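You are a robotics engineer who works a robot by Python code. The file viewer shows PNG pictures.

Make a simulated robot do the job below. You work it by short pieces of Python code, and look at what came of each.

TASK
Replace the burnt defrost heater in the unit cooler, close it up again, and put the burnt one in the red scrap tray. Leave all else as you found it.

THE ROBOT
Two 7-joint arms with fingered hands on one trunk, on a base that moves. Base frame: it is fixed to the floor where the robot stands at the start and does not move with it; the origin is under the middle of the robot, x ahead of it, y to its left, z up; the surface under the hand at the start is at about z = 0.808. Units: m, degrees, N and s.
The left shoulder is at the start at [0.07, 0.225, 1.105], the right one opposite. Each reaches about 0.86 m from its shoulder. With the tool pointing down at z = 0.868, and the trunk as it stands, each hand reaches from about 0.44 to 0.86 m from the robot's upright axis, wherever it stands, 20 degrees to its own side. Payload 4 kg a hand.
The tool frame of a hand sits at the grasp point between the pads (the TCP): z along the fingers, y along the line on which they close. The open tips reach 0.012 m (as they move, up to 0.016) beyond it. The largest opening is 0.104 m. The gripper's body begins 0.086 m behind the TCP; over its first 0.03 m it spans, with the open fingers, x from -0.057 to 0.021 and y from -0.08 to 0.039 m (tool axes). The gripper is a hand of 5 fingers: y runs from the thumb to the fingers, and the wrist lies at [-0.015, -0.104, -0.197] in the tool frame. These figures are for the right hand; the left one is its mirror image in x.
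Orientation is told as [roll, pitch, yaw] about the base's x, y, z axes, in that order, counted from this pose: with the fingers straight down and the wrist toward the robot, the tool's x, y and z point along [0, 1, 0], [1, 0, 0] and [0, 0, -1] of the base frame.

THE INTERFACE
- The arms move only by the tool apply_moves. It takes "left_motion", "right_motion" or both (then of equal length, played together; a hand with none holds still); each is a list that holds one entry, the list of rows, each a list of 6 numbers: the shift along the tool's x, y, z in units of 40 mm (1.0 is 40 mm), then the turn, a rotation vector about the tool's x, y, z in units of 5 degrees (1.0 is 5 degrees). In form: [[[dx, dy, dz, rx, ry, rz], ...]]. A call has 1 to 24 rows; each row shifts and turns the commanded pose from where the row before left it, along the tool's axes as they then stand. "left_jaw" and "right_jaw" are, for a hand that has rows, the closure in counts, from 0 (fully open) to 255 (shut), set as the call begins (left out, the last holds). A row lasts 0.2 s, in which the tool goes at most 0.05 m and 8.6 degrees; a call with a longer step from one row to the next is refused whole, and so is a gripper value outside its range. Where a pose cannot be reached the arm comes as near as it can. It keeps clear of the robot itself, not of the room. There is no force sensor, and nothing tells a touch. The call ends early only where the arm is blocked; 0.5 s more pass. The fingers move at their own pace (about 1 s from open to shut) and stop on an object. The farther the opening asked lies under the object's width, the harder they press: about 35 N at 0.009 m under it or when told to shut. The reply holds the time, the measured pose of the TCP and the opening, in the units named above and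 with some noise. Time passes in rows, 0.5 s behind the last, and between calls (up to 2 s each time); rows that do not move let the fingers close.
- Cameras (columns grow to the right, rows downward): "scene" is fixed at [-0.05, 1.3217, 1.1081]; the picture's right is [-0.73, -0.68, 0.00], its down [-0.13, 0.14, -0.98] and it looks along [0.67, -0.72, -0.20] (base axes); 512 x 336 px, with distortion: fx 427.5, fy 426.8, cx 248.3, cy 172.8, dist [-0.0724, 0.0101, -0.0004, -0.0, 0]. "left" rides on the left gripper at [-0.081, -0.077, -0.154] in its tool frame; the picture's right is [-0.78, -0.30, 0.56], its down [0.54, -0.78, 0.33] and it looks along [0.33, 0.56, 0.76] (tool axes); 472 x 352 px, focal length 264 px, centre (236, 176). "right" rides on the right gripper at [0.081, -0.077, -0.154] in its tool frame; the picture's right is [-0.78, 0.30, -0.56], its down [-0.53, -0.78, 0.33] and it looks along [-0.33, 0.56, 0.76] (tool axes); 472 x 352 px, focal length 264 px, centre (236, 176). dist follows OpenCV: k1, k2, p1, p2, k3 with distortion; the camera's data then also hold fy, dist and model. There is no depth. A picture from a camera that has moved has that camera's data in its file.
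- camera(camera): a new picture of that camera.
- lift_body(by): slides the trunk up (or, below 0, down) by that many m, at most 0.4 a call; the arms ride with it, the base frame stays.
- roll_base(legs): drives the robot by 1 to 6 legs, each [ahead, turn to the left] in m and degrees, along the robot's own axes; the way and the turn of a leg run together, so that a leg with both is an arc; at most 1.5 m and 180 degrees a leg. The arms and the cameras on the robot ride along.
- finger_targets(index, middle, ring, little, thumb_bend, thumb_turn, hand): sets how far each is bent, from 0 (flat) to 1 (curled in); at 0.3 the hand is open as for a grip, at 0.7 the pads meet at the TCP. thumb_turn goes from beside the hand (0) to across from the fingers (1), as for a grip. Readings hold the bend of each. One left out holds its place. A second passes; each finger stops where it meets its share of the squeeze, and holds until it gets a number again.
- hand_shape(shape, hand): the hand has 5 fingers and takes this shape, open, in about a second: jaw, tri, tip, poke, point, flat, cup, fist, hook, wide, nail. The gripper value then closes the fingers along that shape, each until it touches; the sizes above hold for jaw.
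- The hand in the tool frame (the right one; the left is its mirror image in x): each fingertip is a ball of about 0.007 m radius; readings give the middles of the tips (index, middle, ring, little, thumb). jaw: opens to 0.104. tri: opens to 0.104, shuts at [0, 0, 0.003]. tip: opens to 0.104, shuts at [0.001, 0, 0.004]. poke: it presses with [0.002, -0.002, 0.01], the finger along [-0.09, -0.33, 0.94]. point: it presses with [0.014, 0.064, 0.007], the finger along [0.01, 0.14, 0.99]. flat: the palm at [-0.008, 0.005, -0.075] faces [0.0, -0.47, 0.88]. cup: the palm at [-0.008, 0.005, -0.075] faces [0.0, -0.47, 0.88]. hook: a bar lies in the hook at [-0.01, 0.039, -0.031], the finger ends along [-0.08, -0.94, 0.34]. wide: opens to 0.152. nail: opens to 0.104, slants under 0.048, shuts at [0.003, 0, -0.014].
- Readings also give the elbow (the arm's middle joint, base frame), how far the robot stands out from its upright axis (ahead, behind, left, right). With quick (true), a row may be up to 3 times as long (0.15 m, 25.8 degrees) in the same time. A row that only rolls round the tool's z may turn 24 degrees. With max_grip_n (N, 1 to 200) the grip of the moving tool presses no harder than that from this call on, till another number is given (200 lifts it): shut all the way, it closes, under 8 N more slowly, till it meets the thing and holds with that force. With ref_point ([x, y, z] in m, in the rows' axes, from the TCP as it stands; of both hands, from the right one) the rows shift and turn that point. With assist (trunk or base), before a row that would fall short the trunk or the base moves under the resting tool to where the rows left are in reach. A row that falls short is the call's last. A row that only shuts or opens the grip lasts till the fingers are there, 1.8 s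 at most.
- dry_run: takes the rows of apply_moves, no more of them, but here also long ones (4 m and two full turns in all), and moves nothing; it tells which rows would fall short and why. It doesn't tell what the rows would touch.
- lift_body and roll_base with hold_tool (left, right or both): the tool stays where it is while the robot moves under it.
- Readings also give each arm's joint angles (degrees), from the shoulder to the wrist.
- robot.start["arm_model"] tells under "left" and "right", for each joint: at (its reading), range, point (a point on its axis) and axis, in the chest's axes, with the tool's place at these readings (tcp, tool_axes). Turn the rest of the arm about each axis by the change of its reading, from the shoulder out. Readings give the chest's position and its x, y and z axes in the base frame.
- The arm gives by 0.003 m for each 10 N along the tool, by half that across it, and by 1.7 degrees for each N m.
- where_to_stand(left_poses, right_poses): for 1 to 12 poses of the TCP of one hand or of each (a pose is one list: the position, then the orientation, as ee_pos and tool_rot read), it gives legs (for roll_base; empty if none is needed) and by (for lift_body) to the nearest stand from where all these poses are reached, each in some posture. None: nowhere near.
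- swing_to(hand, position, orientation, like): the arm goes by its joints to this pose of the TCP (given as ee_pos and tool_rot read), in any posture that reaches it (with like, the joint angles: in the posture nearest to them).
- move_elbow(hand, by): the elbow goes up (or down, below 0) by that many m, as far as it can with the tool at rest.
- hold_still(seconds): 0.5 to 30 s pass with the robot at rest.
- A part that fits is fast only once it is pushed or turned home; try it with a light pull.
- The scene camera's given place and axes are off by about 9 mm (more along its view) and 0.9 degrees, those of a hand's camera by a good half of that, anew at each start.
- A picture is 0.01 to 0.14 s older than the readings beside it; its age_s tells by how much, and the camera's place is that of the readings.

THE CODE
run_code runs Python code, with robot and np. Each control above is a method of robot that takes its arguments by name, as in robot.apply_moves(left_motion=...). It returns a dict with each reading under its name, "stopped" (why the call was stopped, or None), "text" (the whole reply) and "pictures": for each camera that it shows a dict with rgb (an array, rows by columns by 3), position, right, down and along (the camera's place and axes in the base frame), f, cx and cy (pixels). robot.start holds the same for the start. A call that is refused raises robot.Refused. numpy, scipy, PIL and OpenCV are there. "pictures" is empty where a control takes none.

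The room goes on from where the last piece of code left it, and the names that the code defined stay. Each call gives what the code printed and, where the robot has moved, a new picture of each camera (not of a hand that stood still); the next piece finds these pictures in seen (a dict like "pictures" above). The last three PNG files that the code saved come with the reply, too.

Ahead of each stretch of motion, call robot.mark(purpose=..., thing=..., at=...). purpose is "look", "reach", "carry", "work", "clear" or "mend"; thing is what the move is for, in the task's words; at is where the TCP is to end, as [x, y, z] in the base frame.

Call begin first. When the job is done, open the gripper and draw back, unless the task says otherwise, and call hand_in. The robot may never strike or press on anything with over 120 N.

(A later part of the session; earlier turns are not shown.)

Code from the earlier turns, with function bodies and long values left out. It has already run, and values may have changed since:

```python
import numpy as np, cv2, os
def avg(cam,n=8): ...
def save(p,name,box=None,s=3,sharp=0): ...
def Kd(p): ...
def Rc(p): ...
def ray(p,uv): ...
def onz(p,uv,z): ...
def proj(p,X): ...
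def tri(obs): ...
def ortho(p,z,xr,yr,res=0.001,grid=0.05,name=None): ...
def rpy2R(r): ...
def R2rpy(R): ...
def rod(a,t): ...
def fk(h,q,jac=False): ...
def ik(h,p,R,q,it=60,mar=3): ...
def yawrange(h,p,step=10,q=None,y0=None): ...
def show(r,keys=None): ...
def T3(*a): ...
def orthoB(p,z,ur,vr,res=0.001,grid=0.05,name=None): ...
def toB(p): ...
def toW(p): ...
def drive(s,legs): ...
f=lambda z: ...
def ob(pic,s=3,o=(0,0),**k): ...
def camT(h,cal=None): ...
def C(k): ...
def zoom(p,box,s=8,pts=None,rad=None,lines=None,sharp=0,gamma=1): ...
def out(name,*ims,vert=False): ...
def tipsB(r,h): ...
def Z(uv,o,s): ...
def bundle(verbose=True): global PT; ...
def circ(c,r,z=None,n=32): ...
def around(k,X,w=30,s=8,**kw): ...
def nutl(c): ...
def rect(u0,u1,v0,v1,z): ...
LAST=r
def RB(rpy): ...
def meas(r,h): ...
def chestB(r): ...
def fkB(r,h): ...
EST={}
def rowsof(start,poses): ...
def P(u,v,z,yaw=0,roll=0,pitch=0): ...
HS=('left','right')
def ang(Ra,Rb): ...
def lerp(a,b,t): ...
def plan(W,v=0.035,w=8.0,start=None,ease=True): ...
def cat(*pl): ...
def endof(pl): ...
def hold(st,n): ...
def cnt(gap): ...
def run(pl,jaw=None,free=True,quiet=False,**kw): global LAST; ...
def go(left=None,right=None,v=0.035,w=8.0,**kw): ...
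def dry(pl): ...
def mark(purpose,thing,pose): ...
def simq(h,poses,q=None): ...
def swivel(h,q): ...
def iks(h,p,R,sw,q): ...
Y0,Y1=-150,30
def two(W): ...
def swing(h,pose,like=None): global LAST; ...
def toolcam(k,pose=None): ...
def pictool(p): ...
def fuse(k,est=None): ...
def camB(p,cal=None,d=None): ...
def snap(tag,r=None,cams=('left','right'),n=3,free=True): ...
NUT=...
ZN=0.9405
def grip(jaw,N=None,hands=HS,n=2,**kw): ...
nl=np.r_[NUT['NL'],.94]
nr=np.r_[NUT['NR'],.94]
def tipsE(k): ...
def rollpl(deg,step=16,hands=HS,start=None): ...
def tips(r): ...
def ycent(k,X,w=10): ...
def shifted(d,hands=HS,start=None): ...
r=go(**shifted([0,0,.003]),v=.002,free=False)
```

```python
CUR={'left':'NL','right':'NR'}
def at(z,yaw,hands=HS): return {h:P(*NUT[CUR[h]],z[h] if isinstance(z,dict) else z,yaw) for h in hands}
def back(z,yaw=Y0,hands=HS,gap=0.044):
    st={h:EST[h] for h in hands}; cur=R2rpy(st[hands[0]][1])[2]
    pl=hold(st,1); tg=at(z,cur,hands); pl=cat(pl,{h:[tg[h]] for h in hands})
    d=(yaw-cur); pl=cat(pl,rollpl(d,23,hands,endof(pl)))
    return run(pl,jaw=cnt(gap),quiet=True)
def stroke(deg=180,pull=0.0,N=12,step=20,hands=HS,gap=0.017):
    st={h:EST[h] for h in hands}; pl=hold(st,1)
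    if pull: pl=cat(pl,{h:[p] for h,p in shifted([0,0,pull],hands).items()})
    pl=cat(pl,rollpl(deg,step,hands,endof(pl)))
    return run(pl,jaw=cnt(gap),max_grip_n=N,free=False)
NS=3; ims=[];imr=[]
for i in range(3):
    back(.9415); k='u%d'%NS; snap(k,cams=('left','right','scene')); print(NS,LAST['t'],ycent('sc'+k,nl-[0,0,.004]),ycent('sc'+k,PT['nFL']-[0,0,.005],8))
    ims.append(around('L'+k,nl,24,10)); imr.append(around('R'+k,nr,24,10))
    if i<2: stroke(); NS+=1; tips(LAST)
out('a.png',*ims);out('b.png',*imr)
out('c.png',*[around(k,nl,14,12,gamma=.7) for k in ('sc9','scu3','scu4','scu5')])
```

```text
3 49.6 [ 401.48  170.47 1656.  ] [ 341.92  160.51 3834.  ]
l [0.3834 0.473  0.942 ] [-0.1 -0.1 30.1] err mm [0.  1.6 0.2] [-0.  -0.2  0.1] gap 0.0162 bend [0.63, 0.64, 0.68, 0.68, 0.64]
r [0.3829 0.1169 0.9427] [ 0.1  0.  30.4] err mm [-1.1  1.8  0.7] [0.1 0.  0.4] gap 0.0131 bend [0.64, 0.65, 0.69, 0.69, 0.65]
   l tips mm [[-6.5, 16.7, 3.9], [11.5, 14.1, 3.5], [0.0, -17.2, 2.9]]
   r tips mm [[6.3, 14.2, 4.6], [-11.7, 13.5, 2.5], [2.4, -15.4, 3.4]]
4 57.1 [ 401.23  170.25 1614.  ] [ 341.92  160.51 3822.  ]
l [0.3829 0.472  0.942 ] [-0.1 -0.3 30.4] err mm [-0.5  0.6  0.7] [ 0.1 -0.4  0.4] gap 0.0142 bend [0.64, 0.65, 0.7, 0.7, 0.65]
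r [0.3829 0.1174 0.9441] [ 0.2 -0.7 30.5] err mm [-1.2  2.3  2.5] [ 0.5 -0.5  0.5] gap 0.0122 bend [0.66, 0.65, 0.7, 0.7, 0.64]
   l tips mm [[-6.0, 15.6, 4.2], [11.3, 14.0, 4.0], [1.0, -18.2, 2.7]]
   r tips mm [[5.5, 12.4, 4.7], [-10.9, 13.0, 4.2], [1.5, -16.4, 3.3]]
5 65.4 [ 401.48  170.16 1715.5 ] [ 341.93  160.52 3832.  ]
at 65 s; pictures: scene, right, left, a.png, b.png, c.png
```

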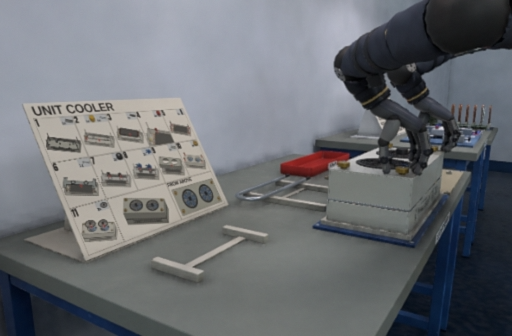

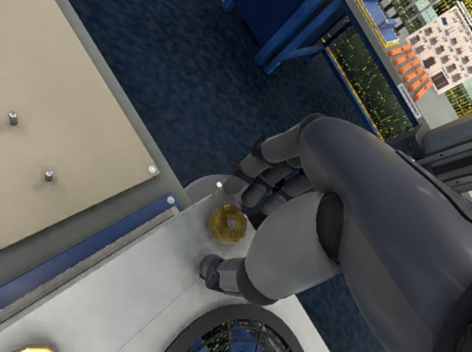

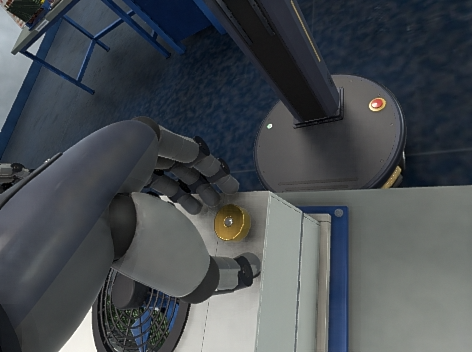

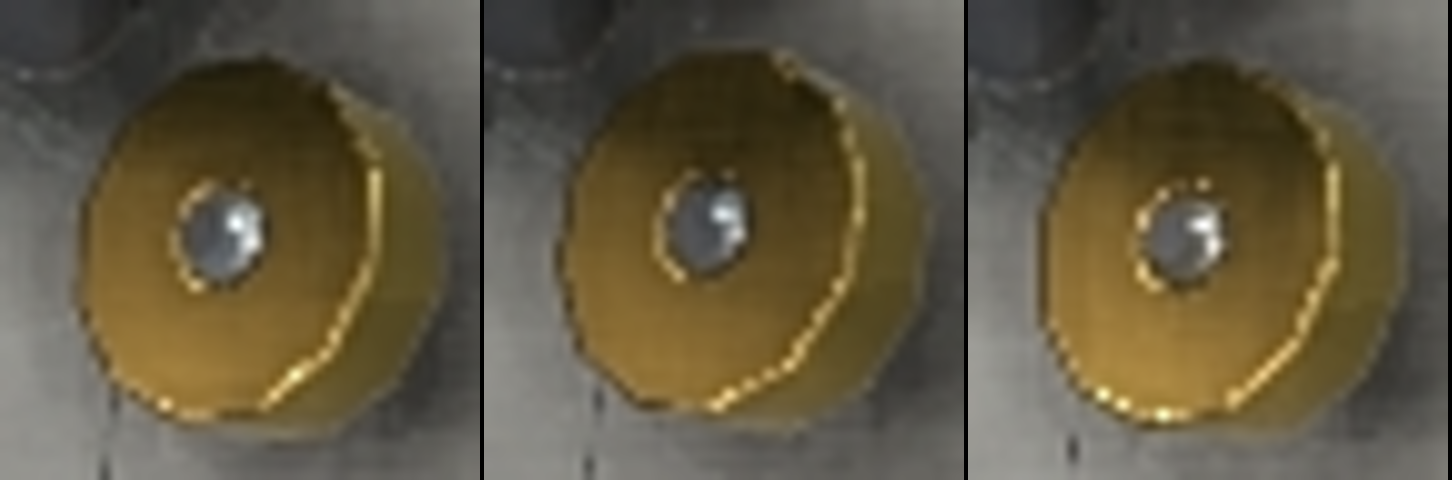

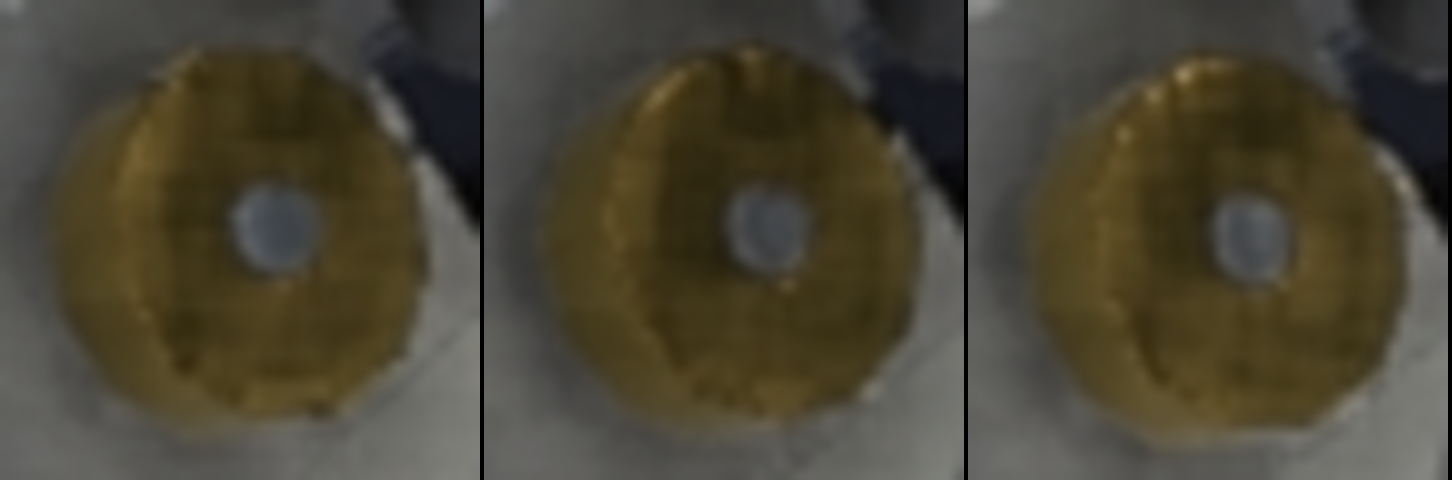

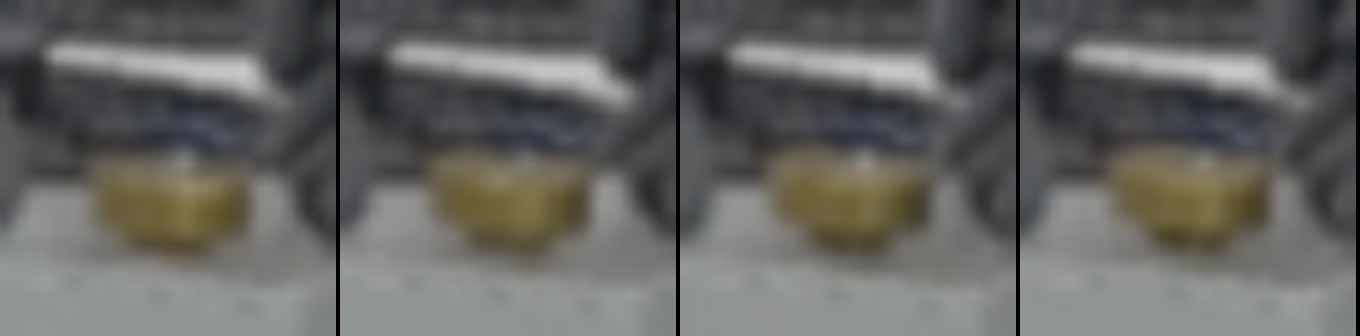

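```python
def strokepull(deg=180,pull=.005,N=12,step=20,hands=HS,gap=.017):
    st={h:EST[h] for h in hands}; pl=hold(st,1); pl=cat(pl,rollpl(deg,step,hands,st)); e=endof(pl)
    pl=cat(pl,plan({h:[p] for h,p in shifted([0,0,pull],hands,e).items()},v=.0025,start=e,ease=False))
    return run(pl,jaw=cnt(gap),max_grip_n=N,free=False)
r=strokepull(); NS+=1; tips(r); snap(17,cams=('left','right','scene'),free=False)
out('a.png',around('L17',nl,28,11),around('R17',nr,28,11))
out('c.png',around('sc16',nl,16,16,gamma=.7),around('sc17',nl,16,16,gamma=.7))
```

```text
l [0.3836 0.4723 0.9461] [ 0.  -0.2 30. ] err mm [ 0.5  1.  -0.4] [ 0.  -0.1 -0.1] gap 0.0098 bend [0.65, 0.65, 0.7, 0.7, 0.67]
r [0.3838 0.1133 0.9447] [ 0.4 -0.3 30.1] err mm [-0.2 -1.5 -1.9] [ 0.4 -0.1  0.1] gap 0.0119 bend [0.64, 0.64, 0.7, 0.7, 0.66]
   l tips mm [[-6.4, 11.6, 3.7], [10.5, 12.8, 4.2], [-0.1, -17.2, 4.8]]
   r tips mm [[6.8, 13.9, 5.4], [-10.6, 13.7, 3.7], [0.2, -16.1, 3.5]]
at 69 s; pictures: scene, right, left, a.png, c.png
```

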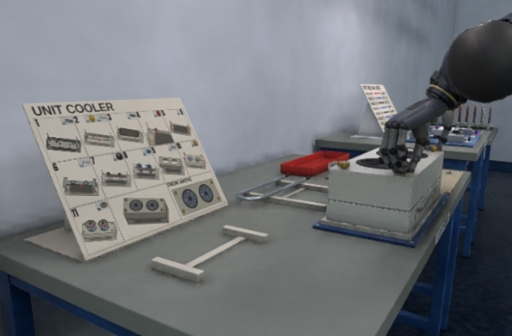

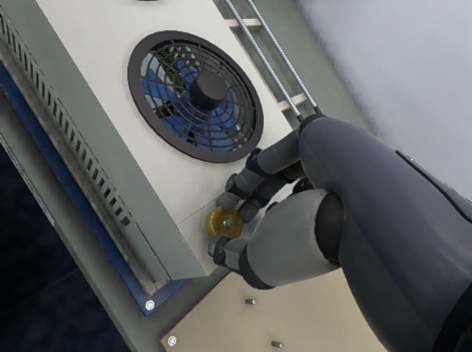

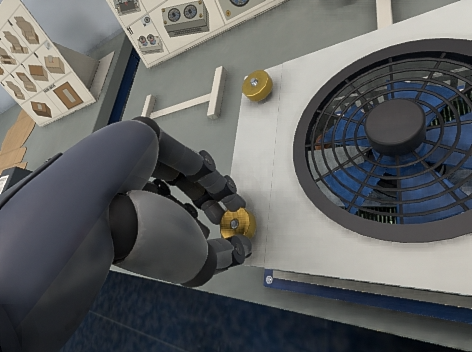

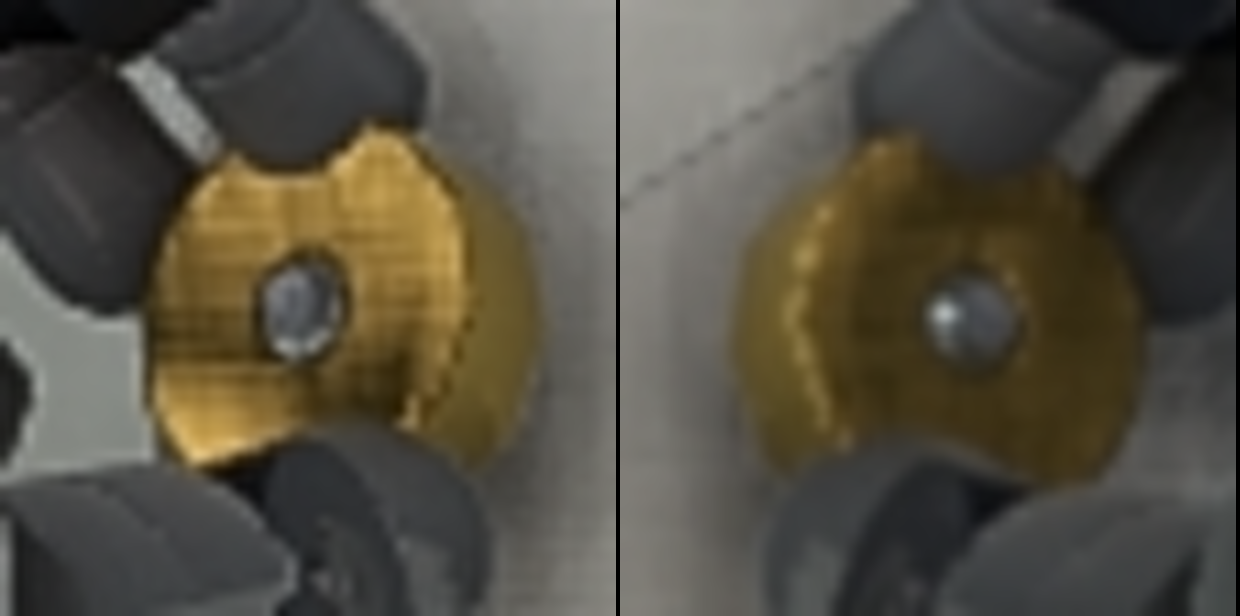

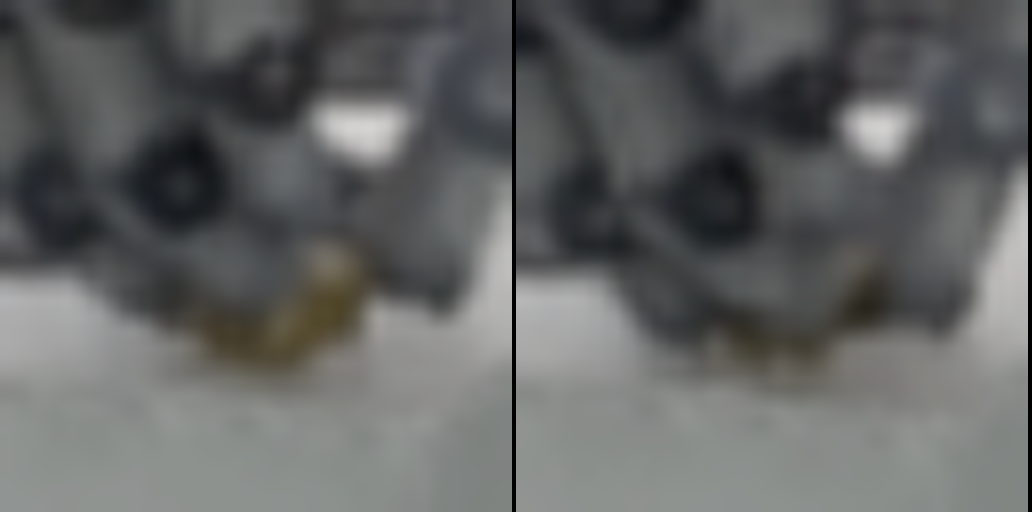

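```python
back(.9432,gap=.07); print(LAST['left_fingertips'],LAST['right_fingertips'])
snap('u6',cams=('left','right','scene')); print(ycent('scu6',nl-[0,0,.004]))
TT=np.array([0,-.0425,.003])
def orbit(n,z0,dz,rad=.017,sgn=1,per=12,hands=HS,ph0=None,yaw=None):
    pl={}
    for h in hands:
        R=RB([0,0,round(R2rpy(EST[h][1])[2]) if yaw is None else yaw[h]]); cen=NUT[CUR[h]]; t=EST[h][0]+R@TT
        a0=np.arctan2(t[1]-cen[1],t[0]-cen[0]); zz=z0[h] if isinstance(z0,dict) else z0; N=int(round(n*per))
        pl[h]=[(np.r_[cen+rad*np.array([np.cos(a0+sgn*2*np.pi*i/per),np.sin(a0+sgn*2*np.pi*i/per)]),zz+dz*i/N]-R@TT,R) for i in range(1,N+1)]
    return pl
def thumbat(rad,z,hands=HS,start=None):
    start=start or EST; o={}
    for h in hands:
        R=start[h][1]; cen=NUT[CUR[h]]; t=start[h][0]+R@TT; d=t[:2]-cen; d/=np.linalg.norm(d); o[h]=(np.r_[cen+rad*d,z[h] if isinstance(z,dict) else z]-R@TT,R)
    return o
mark('work','near thumb nuts: spin off with the thumb',P(*NUT['NR'],.945))
pre=plan({h:[p] for h,p in thumbat(.0175,.940).items()},v=.012,ease=False)
pl=cat(pre,orbit(1,.940,.0012)); r=run(pl,free=False); tips(r)
snap('o1',cams=('left','right','scene'),free=False); print(ycent('sco1',nl-[0,0,.003]))
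out('a.png',around('Lo1',nl,36,8),around('Ro1',nr,36,8))
out('c.png',around('scu6',nl,20,14,gamma=.7),around('sco1',nl,20,14,gamma=.7))
```

```text
[[-0.0062, 0.0415, 0.0043], [0.0111, 0.0432, 0.0042], [0.0273, 0.0428, 0.0004], [0.0427, 0.0404, -0.0122], [-0.0007, -0.0431, 0.003]] [[0.0055, 0.0415, 0.0033], [-0.0106, 0.042, 0.004], [-0.0274, 0.042, -0.0001], [-0.0423, 0.045, -0.0136], [-0.0003, -0.0431, 0.0032]]
[ 401.38  170.03 1771.  ]
l [0.3616 0.4597 0.9436] [   0.2   -0.2 -149.8] err mm [ 0.3  1.1 -0.6] [-0.3  0.1  0.2] gap 0.0726 bend [0.43, 0.43, 0.43, 0.45, 0.42]
r [0.3626 0.1028 0.9439] [  -0.1    0.1 -149.9] err mm [ 0.5  0.6 -0.3] [ 0.1 -0.   0.1] gap 0.0695 bend [0.43, 0.43, 0.43, 0.43, 0.43]
   l tips mm [[-6.2, 41.5, 4.3], [11.1, 43.2, 4.2], [0.6, -44.3, 2.4]]
   r tips mm [[5.5, 41.5, 3.3], [-10.6, 42.0, 4.0], [-1.1, -43.4, 3.2]]
[ 401.98  169.99 1524.5 ]
at 77 s; pictures: scene, right, left, a.png, c.png
```

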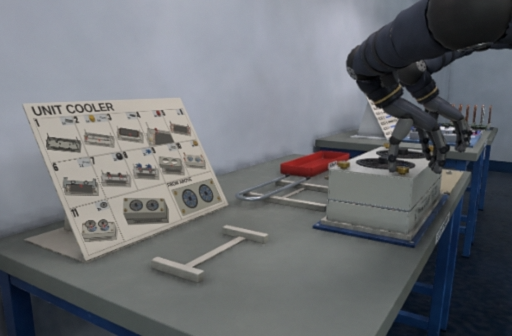

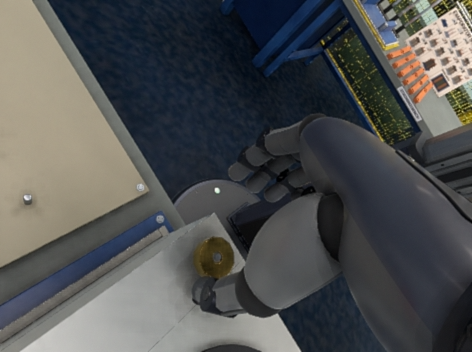

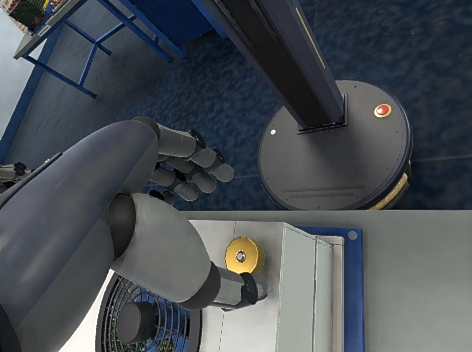

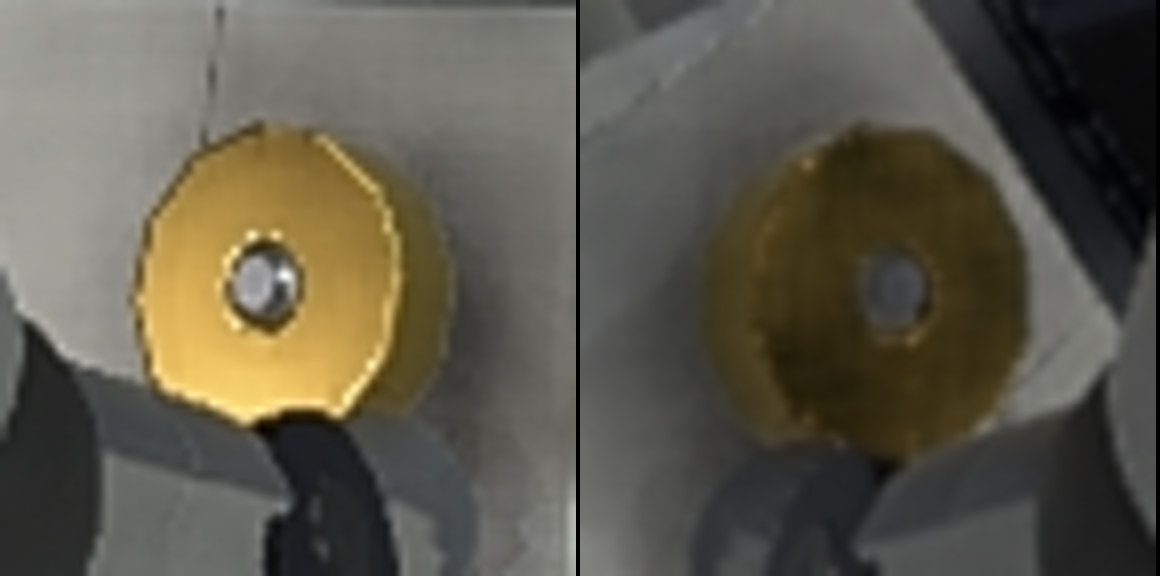

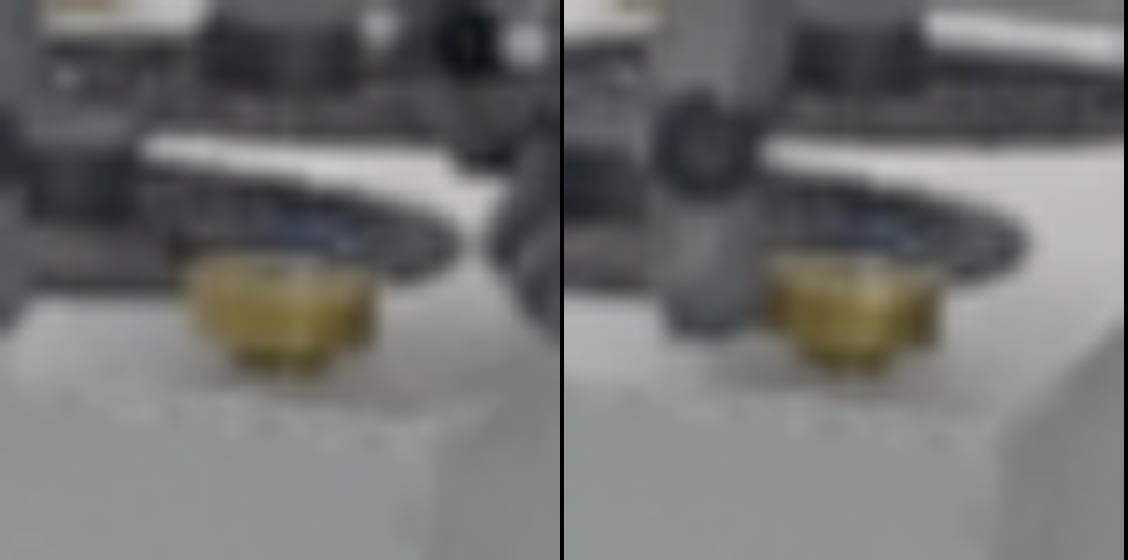

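```python
r=run(orbit(2,.940,.0015,rad=.0148),free=False); tips(r)
snap('o2',cams=('left','right','scene'),free=False); print(ycent('sco2',nl-[0,0,.003]))
out('a.png',around('Lo2',nl,36,8),around('Ro2',nr,36,8))
out('c.png',around('sco1',nl,20,14,gamma=.7),around('sco2',nl,20,14,gamma=.7))
```

```text
l [0.3601 0.4584 0.9456] [   0.2   -0.2 -149.9] err mm [0.8 0.8 1.1] [-0.3  0.1  0.1] gap 0.0725 bend [0.43, 0.43, 0.43, 0.44, 0.41]
r [0.3619 0.1001 0.9436] [  -0.1    0.1 -150. ] err mm [ 1.7 -1.  -0.9] [ 0.1 -0.   0. ] gap 0.0703 bend [0.43, 0.43, 0.43, 0.43, 0.43]
   l tips mm [[-6.2, 41.5, 4.3], [11.1, 43.2, 4.2], [-0.4, -46.1, 3.5]]
   r tips mm [[5.5, 41.5, 3.3], [-10.6, 42.0, 4.0], [-3.4, -44.7, 2.0]]
[ 402.03  169.62 1492.5 ]
at 82 s; pictures: scene, a.png, c.png
```

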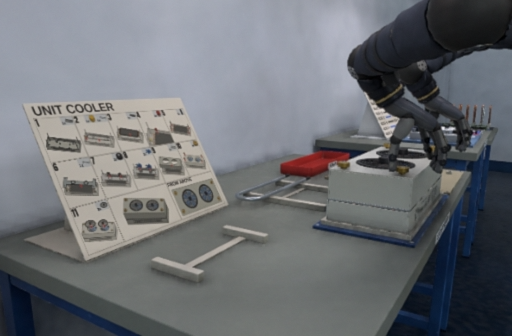

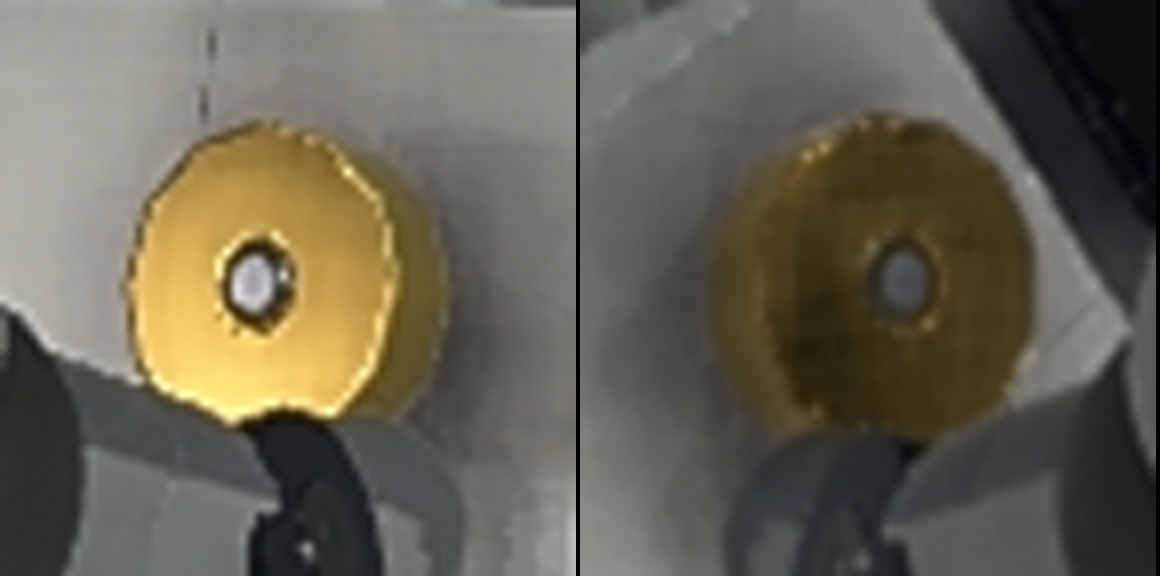

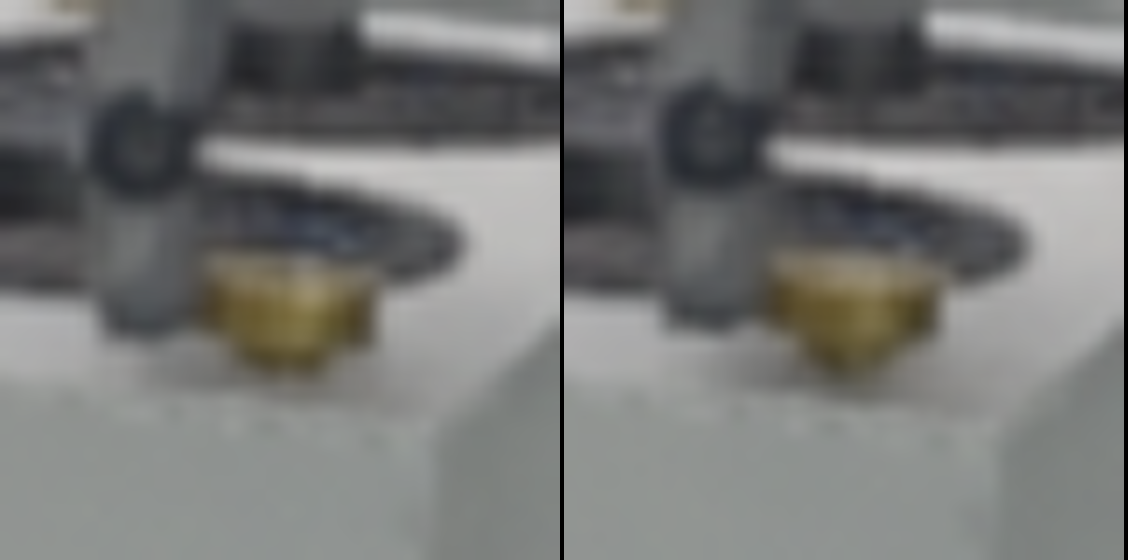

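```python
go(**at(.9440,Y0),v=.012,jaw=cnt(.05),quiet=True)
st=dict(EST); pl=hold(st,1); pl=cat(pl,plan({h:[p] for h,p in shifted([0,0,.005]).items()},v=.0025,ease=False))
r=run(pl,jaw=cnt(.017),max_grip_n=12,free=False); tips(r)
snap(18,cams=('left','right','scene'),free=False); print(ycent('sc18',nl-[0,0,.001]))
out('a.png',around('L18',nl,28,11),around('R18',nr,28,11))
out('c.png',around('sco2',nl,20,14,gamma=.7),around('sc18',nl,20,14,gamma=.7))
```

```text
l [0.3845 0.4721 0.948 ] [   0.     0.1 -150. ] err mm [ 1.1  0.4 -1. ] [ 0.1 -0.1 -0.1] gap 0.0165 bend [0.62, 0.63, 0.68, 0.68, 0.62]
r [0.3846 0.1152 0.9467] [  -0.2    0.  -149.9] err mm [ 0.5  0.2 -2.3] [0.1 0.1 0.1] gap 0.016 bend [0.62, 0.63, 0.67, 0.67, 0.64]
   l tips mm [[-7.2, 17.1, 4.9], [10.8, 16.4, 3.2], [-2.0, -17.7, 3.0]]
   r tips mm [[5.6, 16.7, 4.0], [-11.0, 16.0, 4.1], [0.5, -16.6, 2.8]]
[ 401.91  169.62 1385.  ]
at 85 s; pictures: scene, right, left, a.png, c.png
```

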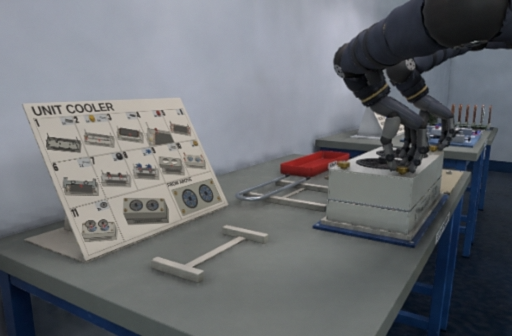

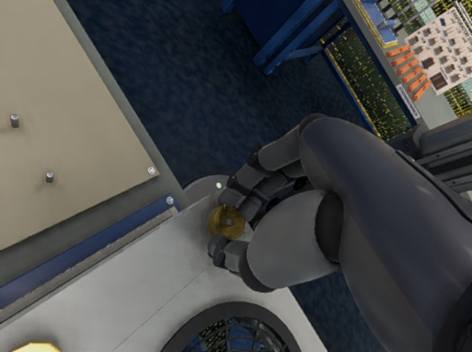

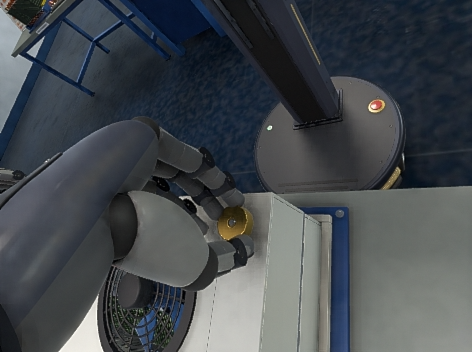

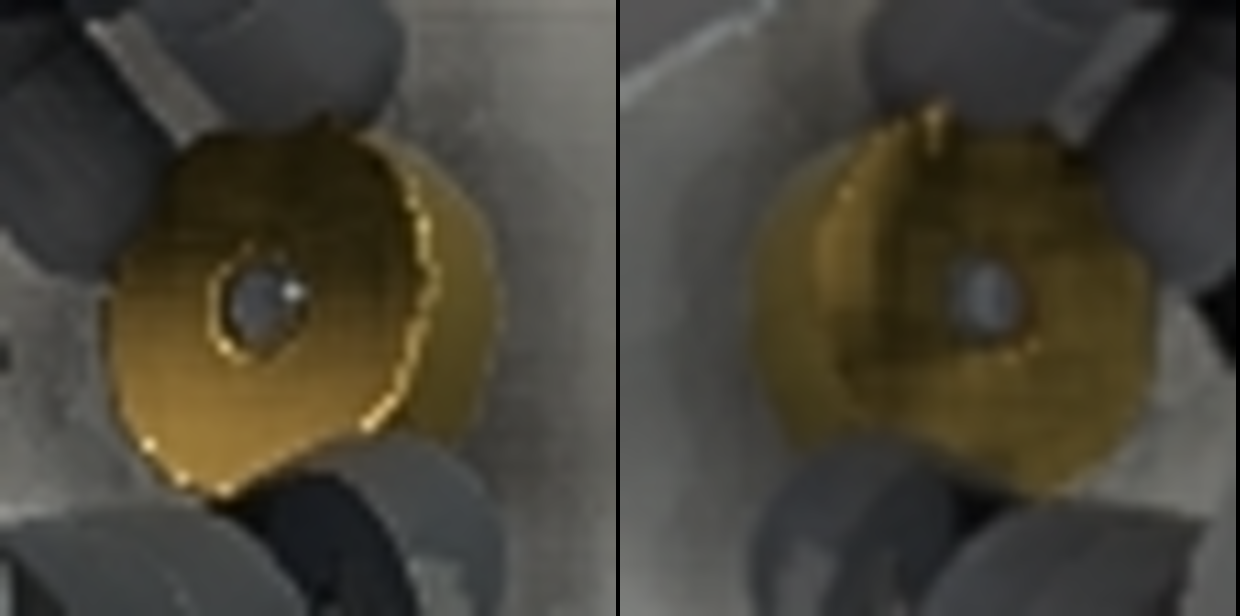

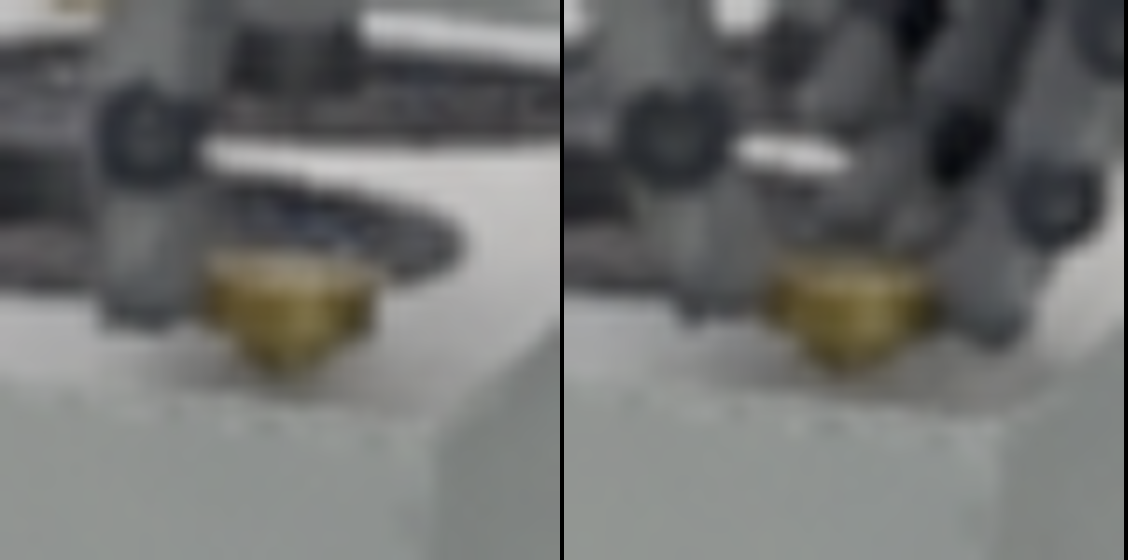

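```python
def tothumb(z,rad=.016,hands=HS):
    pl=hold({h:EST[h] for h in hands},1)
    pl=cat(pl,plan({h:[p] for h,p in thumbat(rad,z,hands).items()},v=.015,ease=False))
    return run(pl,jaw=cnt(.07),free=False,quiet=True)
tothumb(.9395)
r=run(orbit(2,.9395,.0018,rad=.0118),free=False); tips(r)
snap('o3',cams=('left','right','scene'),free=False); print(ycent('sco3',nl-[0,0,.00]))
out('a.png',around('Lo3',nl,36,8),around('Ro3',nr,36,8))
out('c.png',around('sco2',nl,20,14,gamma=.7),around('sco3',nl,20,14,gamma=.7))
```

```text
l [0.3588 0.4574 0.9449] [   0.1    0.2 -150. ] err mm [2.1 1.3 0.6] [ 0.  -0.2 -0. ] gap 0.0714 bend [0.43, 0.43, 0.43, 0.43, 0.43]
r [0.3592 0.1007 0.945 ] [  -0.1    0.  -149.9] err mm [1.7 1.1 0.7] [0.1 0.1 0.1] gap 0.0729 bend [0.43, 0.43, 0.43, 0.43, 0.41]
   l tips mm [[-5.5, 42.4, 3.7], [11.1, 42.7, 3.6], [-3.1, -46.3, 2.6]]
   r tips mm [[5.8, 41.8, 4.0], [-11.3, 42.3, 3.9], [-2.9, -46.4, 2.3]]
[ 402.7   168.88 1383.5 ]
at 93 s; pictures: scene, right, left, a.png, c.png
```

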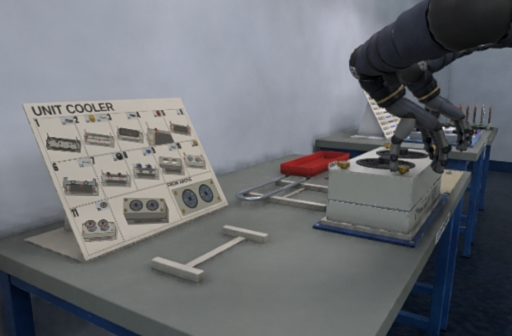

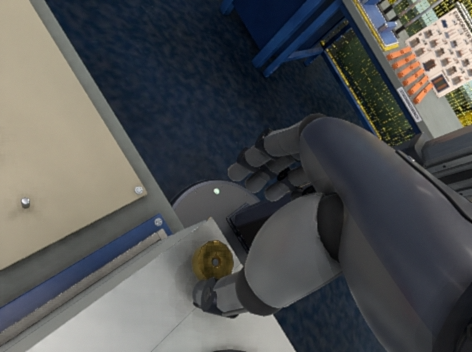

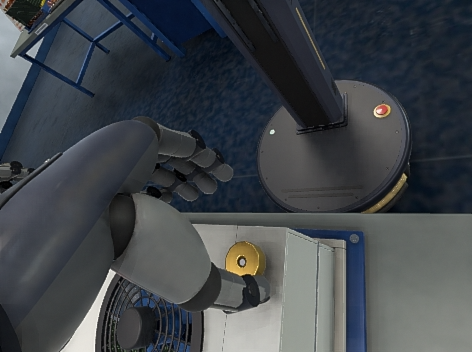

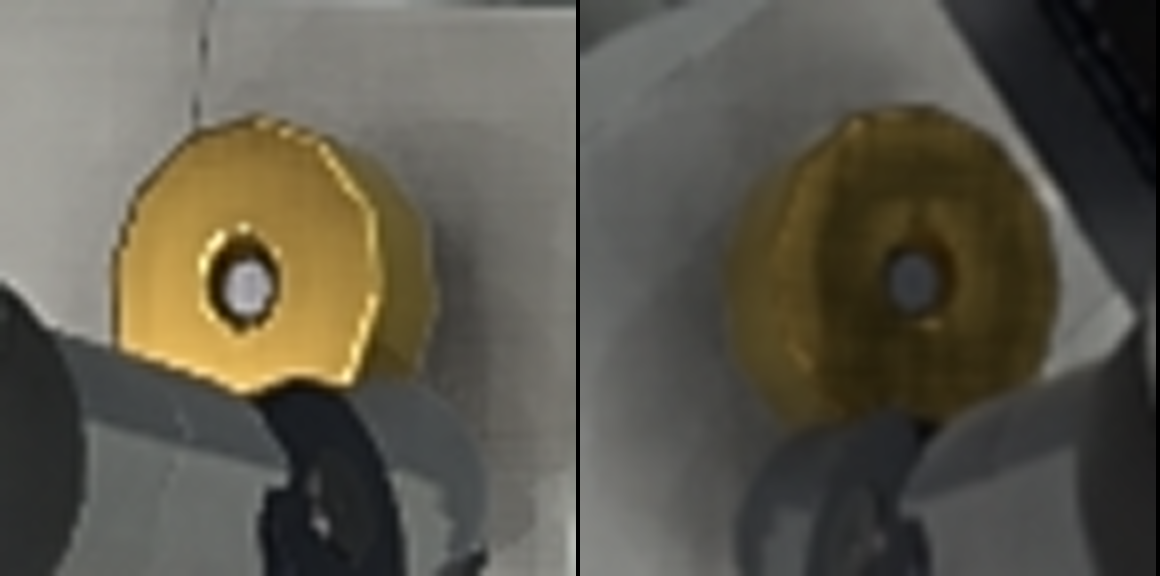

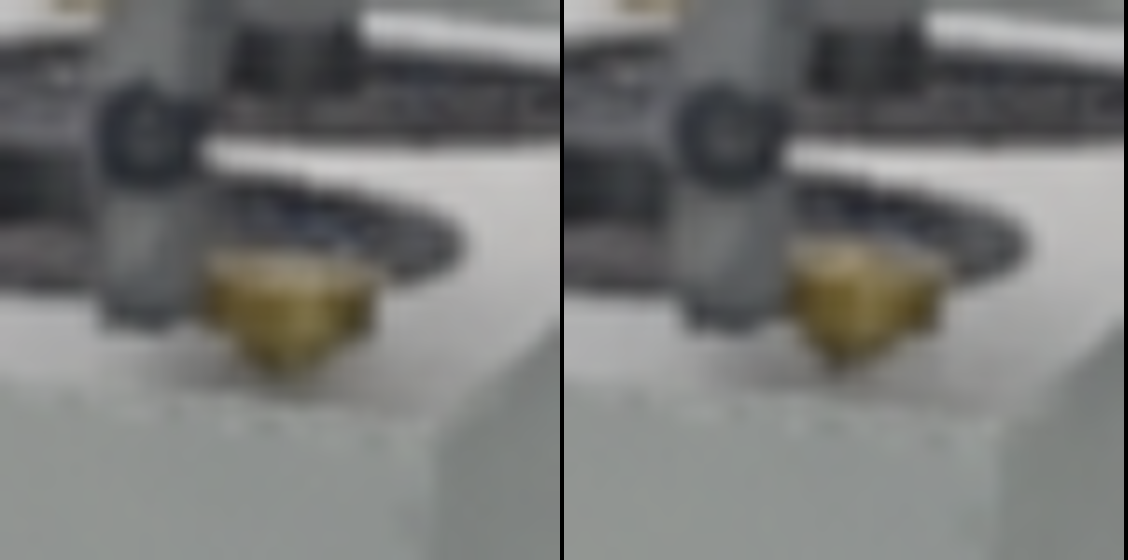

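```python
go(**at(.9452,Y0),v=.012,jaw=cnt(.05),quiet=True)
snap(19,cams=('left','right','scene')); print(ycent('sc19',nl-[0,0,.001]))
st=dict(EST); pl=hold(st,1); pl=cat(pl,plan({h:[p] for h,p in shifted([0,0,.005]).items()},v=.0025,ease=False))
r=run(pl,jaw=cnt(.017),max_grip_n=10,free=False); tips(r)
snap(20,cams=('left','right','scene'),free=False); print(ycent('sc20',nl-[0,0,.001]))
out('a.png',around('L19',nl,28,11),around('L20',nl,28,11))
out('b.png',around('R19',nr,28,11),around('R20',nr,28,11))
out('c.png',around('sc19',nl,20,14,gamma=.7),around('sc20',nl,20,14,gamma=.7))
```

```text
[ 401.83  168.99 1781.  ]
l [0.3838 0.4711 0.9504] [   0.     0.2 -150. ] err mm [ 0.5 -0.5 -0. ] [ 0.1 -0.2  0. ] gap 0.0202 bend [0.63, 0.64, 0.67, 0.67, 0.62]
r [0.3843 0.1148 0.9511] [  -0.1    0.1 -149.9] err mm [-0.  -0.   0.6] [ 0.1 -0.1  0.1] gap 0.0199 bend [0.63, 0.63, 0.68, 0.67, 0.62]
   l tips mm [[-6.6, 17.1, 4.0], [11.2, 15.3, 2.7], [0.1, -16.9, 2.0]]
   r tips mm [[6.0, 16.4, 3.8], [-11.1, 16.8, 4.0], [0.0, -16.3, 2.4]]
[ 402.47  166.08 1455.5 ]
at 98 s; pictures: scene, right, left, a.png, b.png, c.png
```

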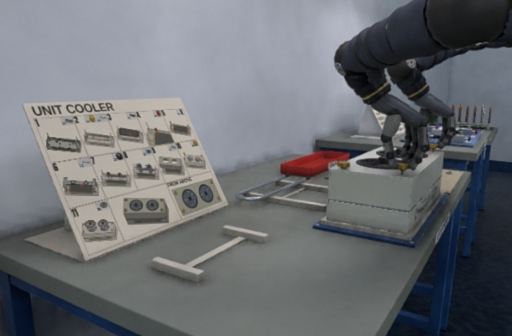

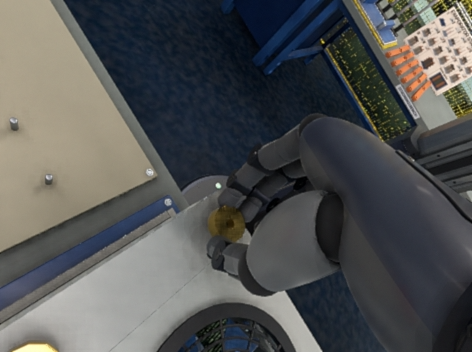

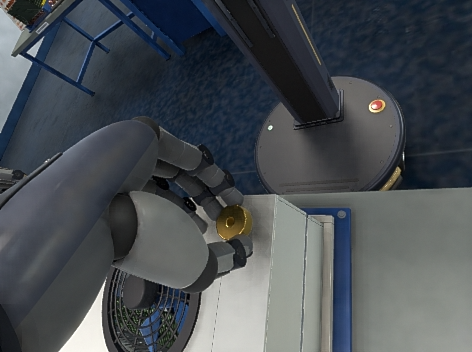

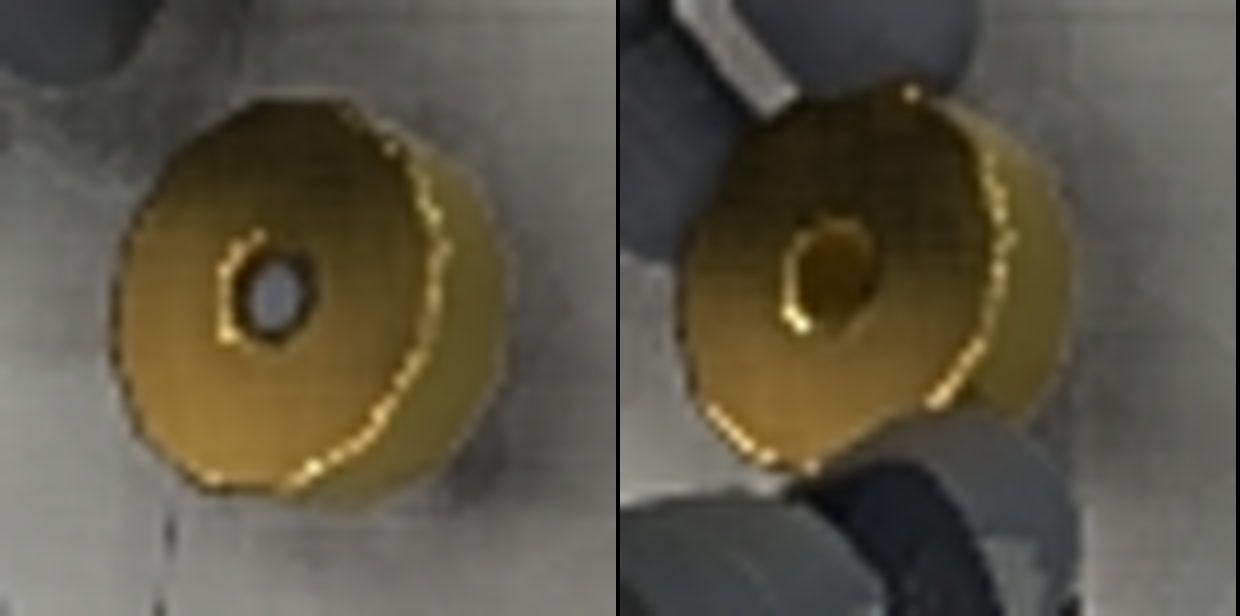

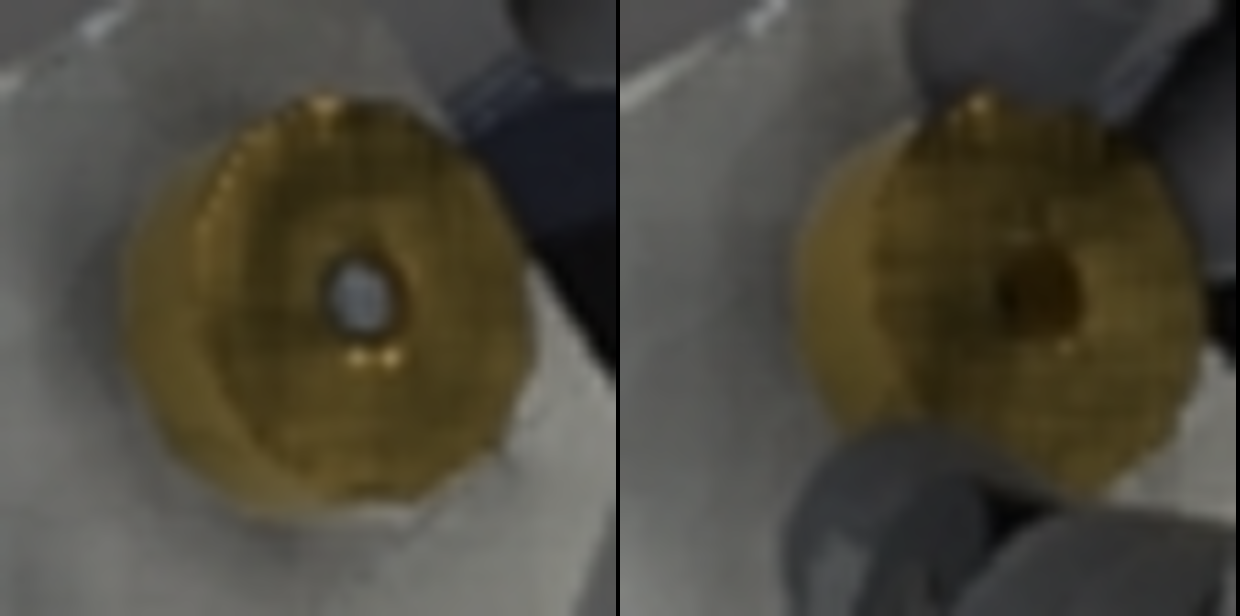

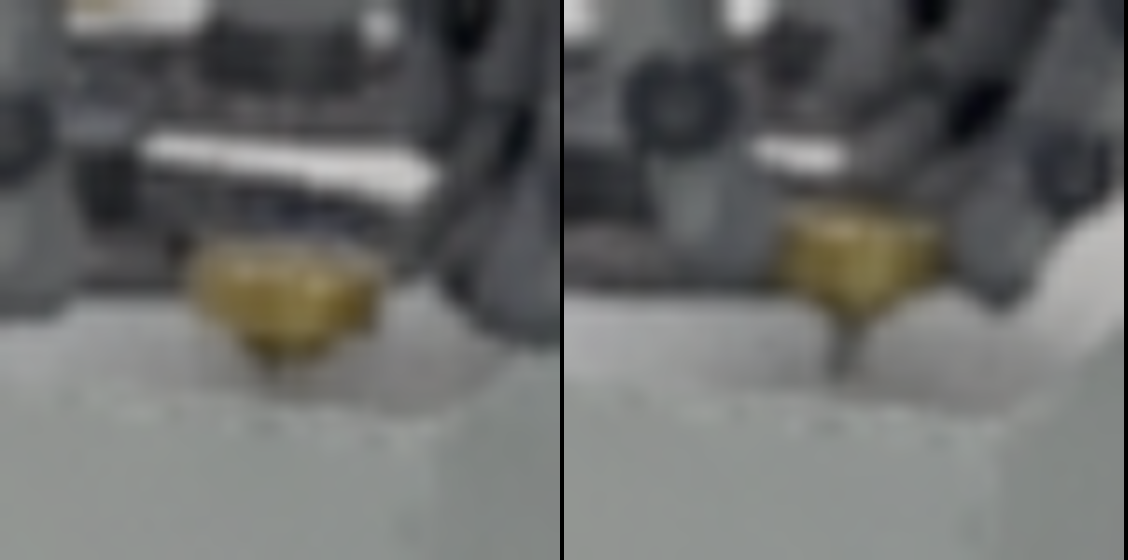

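```python
PARK={'NL':(.540,.620,.803,-60),'FL':(.540,.565,.803,-60),'NR':(.385,-.075,.807,-150),'FR':(.385,-.015,.807,-150)}
def parkpose(n,dz=0): u,v,z,y=PARK[n]; return P(u,v,z+.0135+dz,y)
W={'left':[P(*NUT['NL'],.975,Y0),P(.43,.54,.985,-120),parkpose('NL',.07),parkpose('NL',.012),parkpose('NL')],
   'right':[P(*NUT['NR'],.975,Y0),P(.385,.02,.985,Y0),parkpose('NR',.07),parkpose('NR',.012),parkpose('NR')]}
pl=plan(W,v=[.012,.03,.03,.025,.006]); print(len(pl['left'])); dry(pl)
mark('carry','near thumb nuts',parkpose('NR'))
r=run(pl,free=False); show(r)
snap(21,cams=('left','right','scene'),free=False)
a=parkpose('NL')[0];b=parkpose('NR')[0]
out('a.png',around('L21',a,36,8),around('R21',b,36,8))
out('c.png',around('sc21',a,20,14,gamma=.7))
```

```text
19
every row is in reach
l [0.5398 0.6198 0.8185] [  0.2  -0.2 -60.1] err mm [-0.2 -0.2  2. ] [-0.1 -0.3 -0.1] gap 0.0191 bend [0.62, 0.65, 0.67, 0.67, 0.62]
r [ 0.3858 -0.076   0.8229] [  -0.1    0.1 -149.9] err mm [ 0.8 -1.   2.4] [ 0.1 -0.   0.1] gap 0.0171 bend [0.63, 0.63, 0.68, 0.68, 0.63]
stopped: None t 102.5
left [0.4129 0.7107 0.8185] [0.2, -0.2, -49.2] gap 0.0191 bend [0.62, 0.65, 0.67, 0.67, 0.62, 1.0] q [61.6, 50.2, -84.7, 61.5, 119.7, -46.7, -69.9]
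right [ 0.3932 -0.0017  0.8229] [-0.1, 0.1, -139.0] gap 0.0171 bend [0.63, 0.63, 0.68, 0.68, 0.63, 1.0] q [82.3, 45.5, -120.4, 83.0, -85.7, 90.3, 7.7]
base [-0.102, 0.2807, 11.2] chest [-0.1032, 0.2767, 1.2457]
at 103 s; pictures: scene, right, left, a.png, c.png
```

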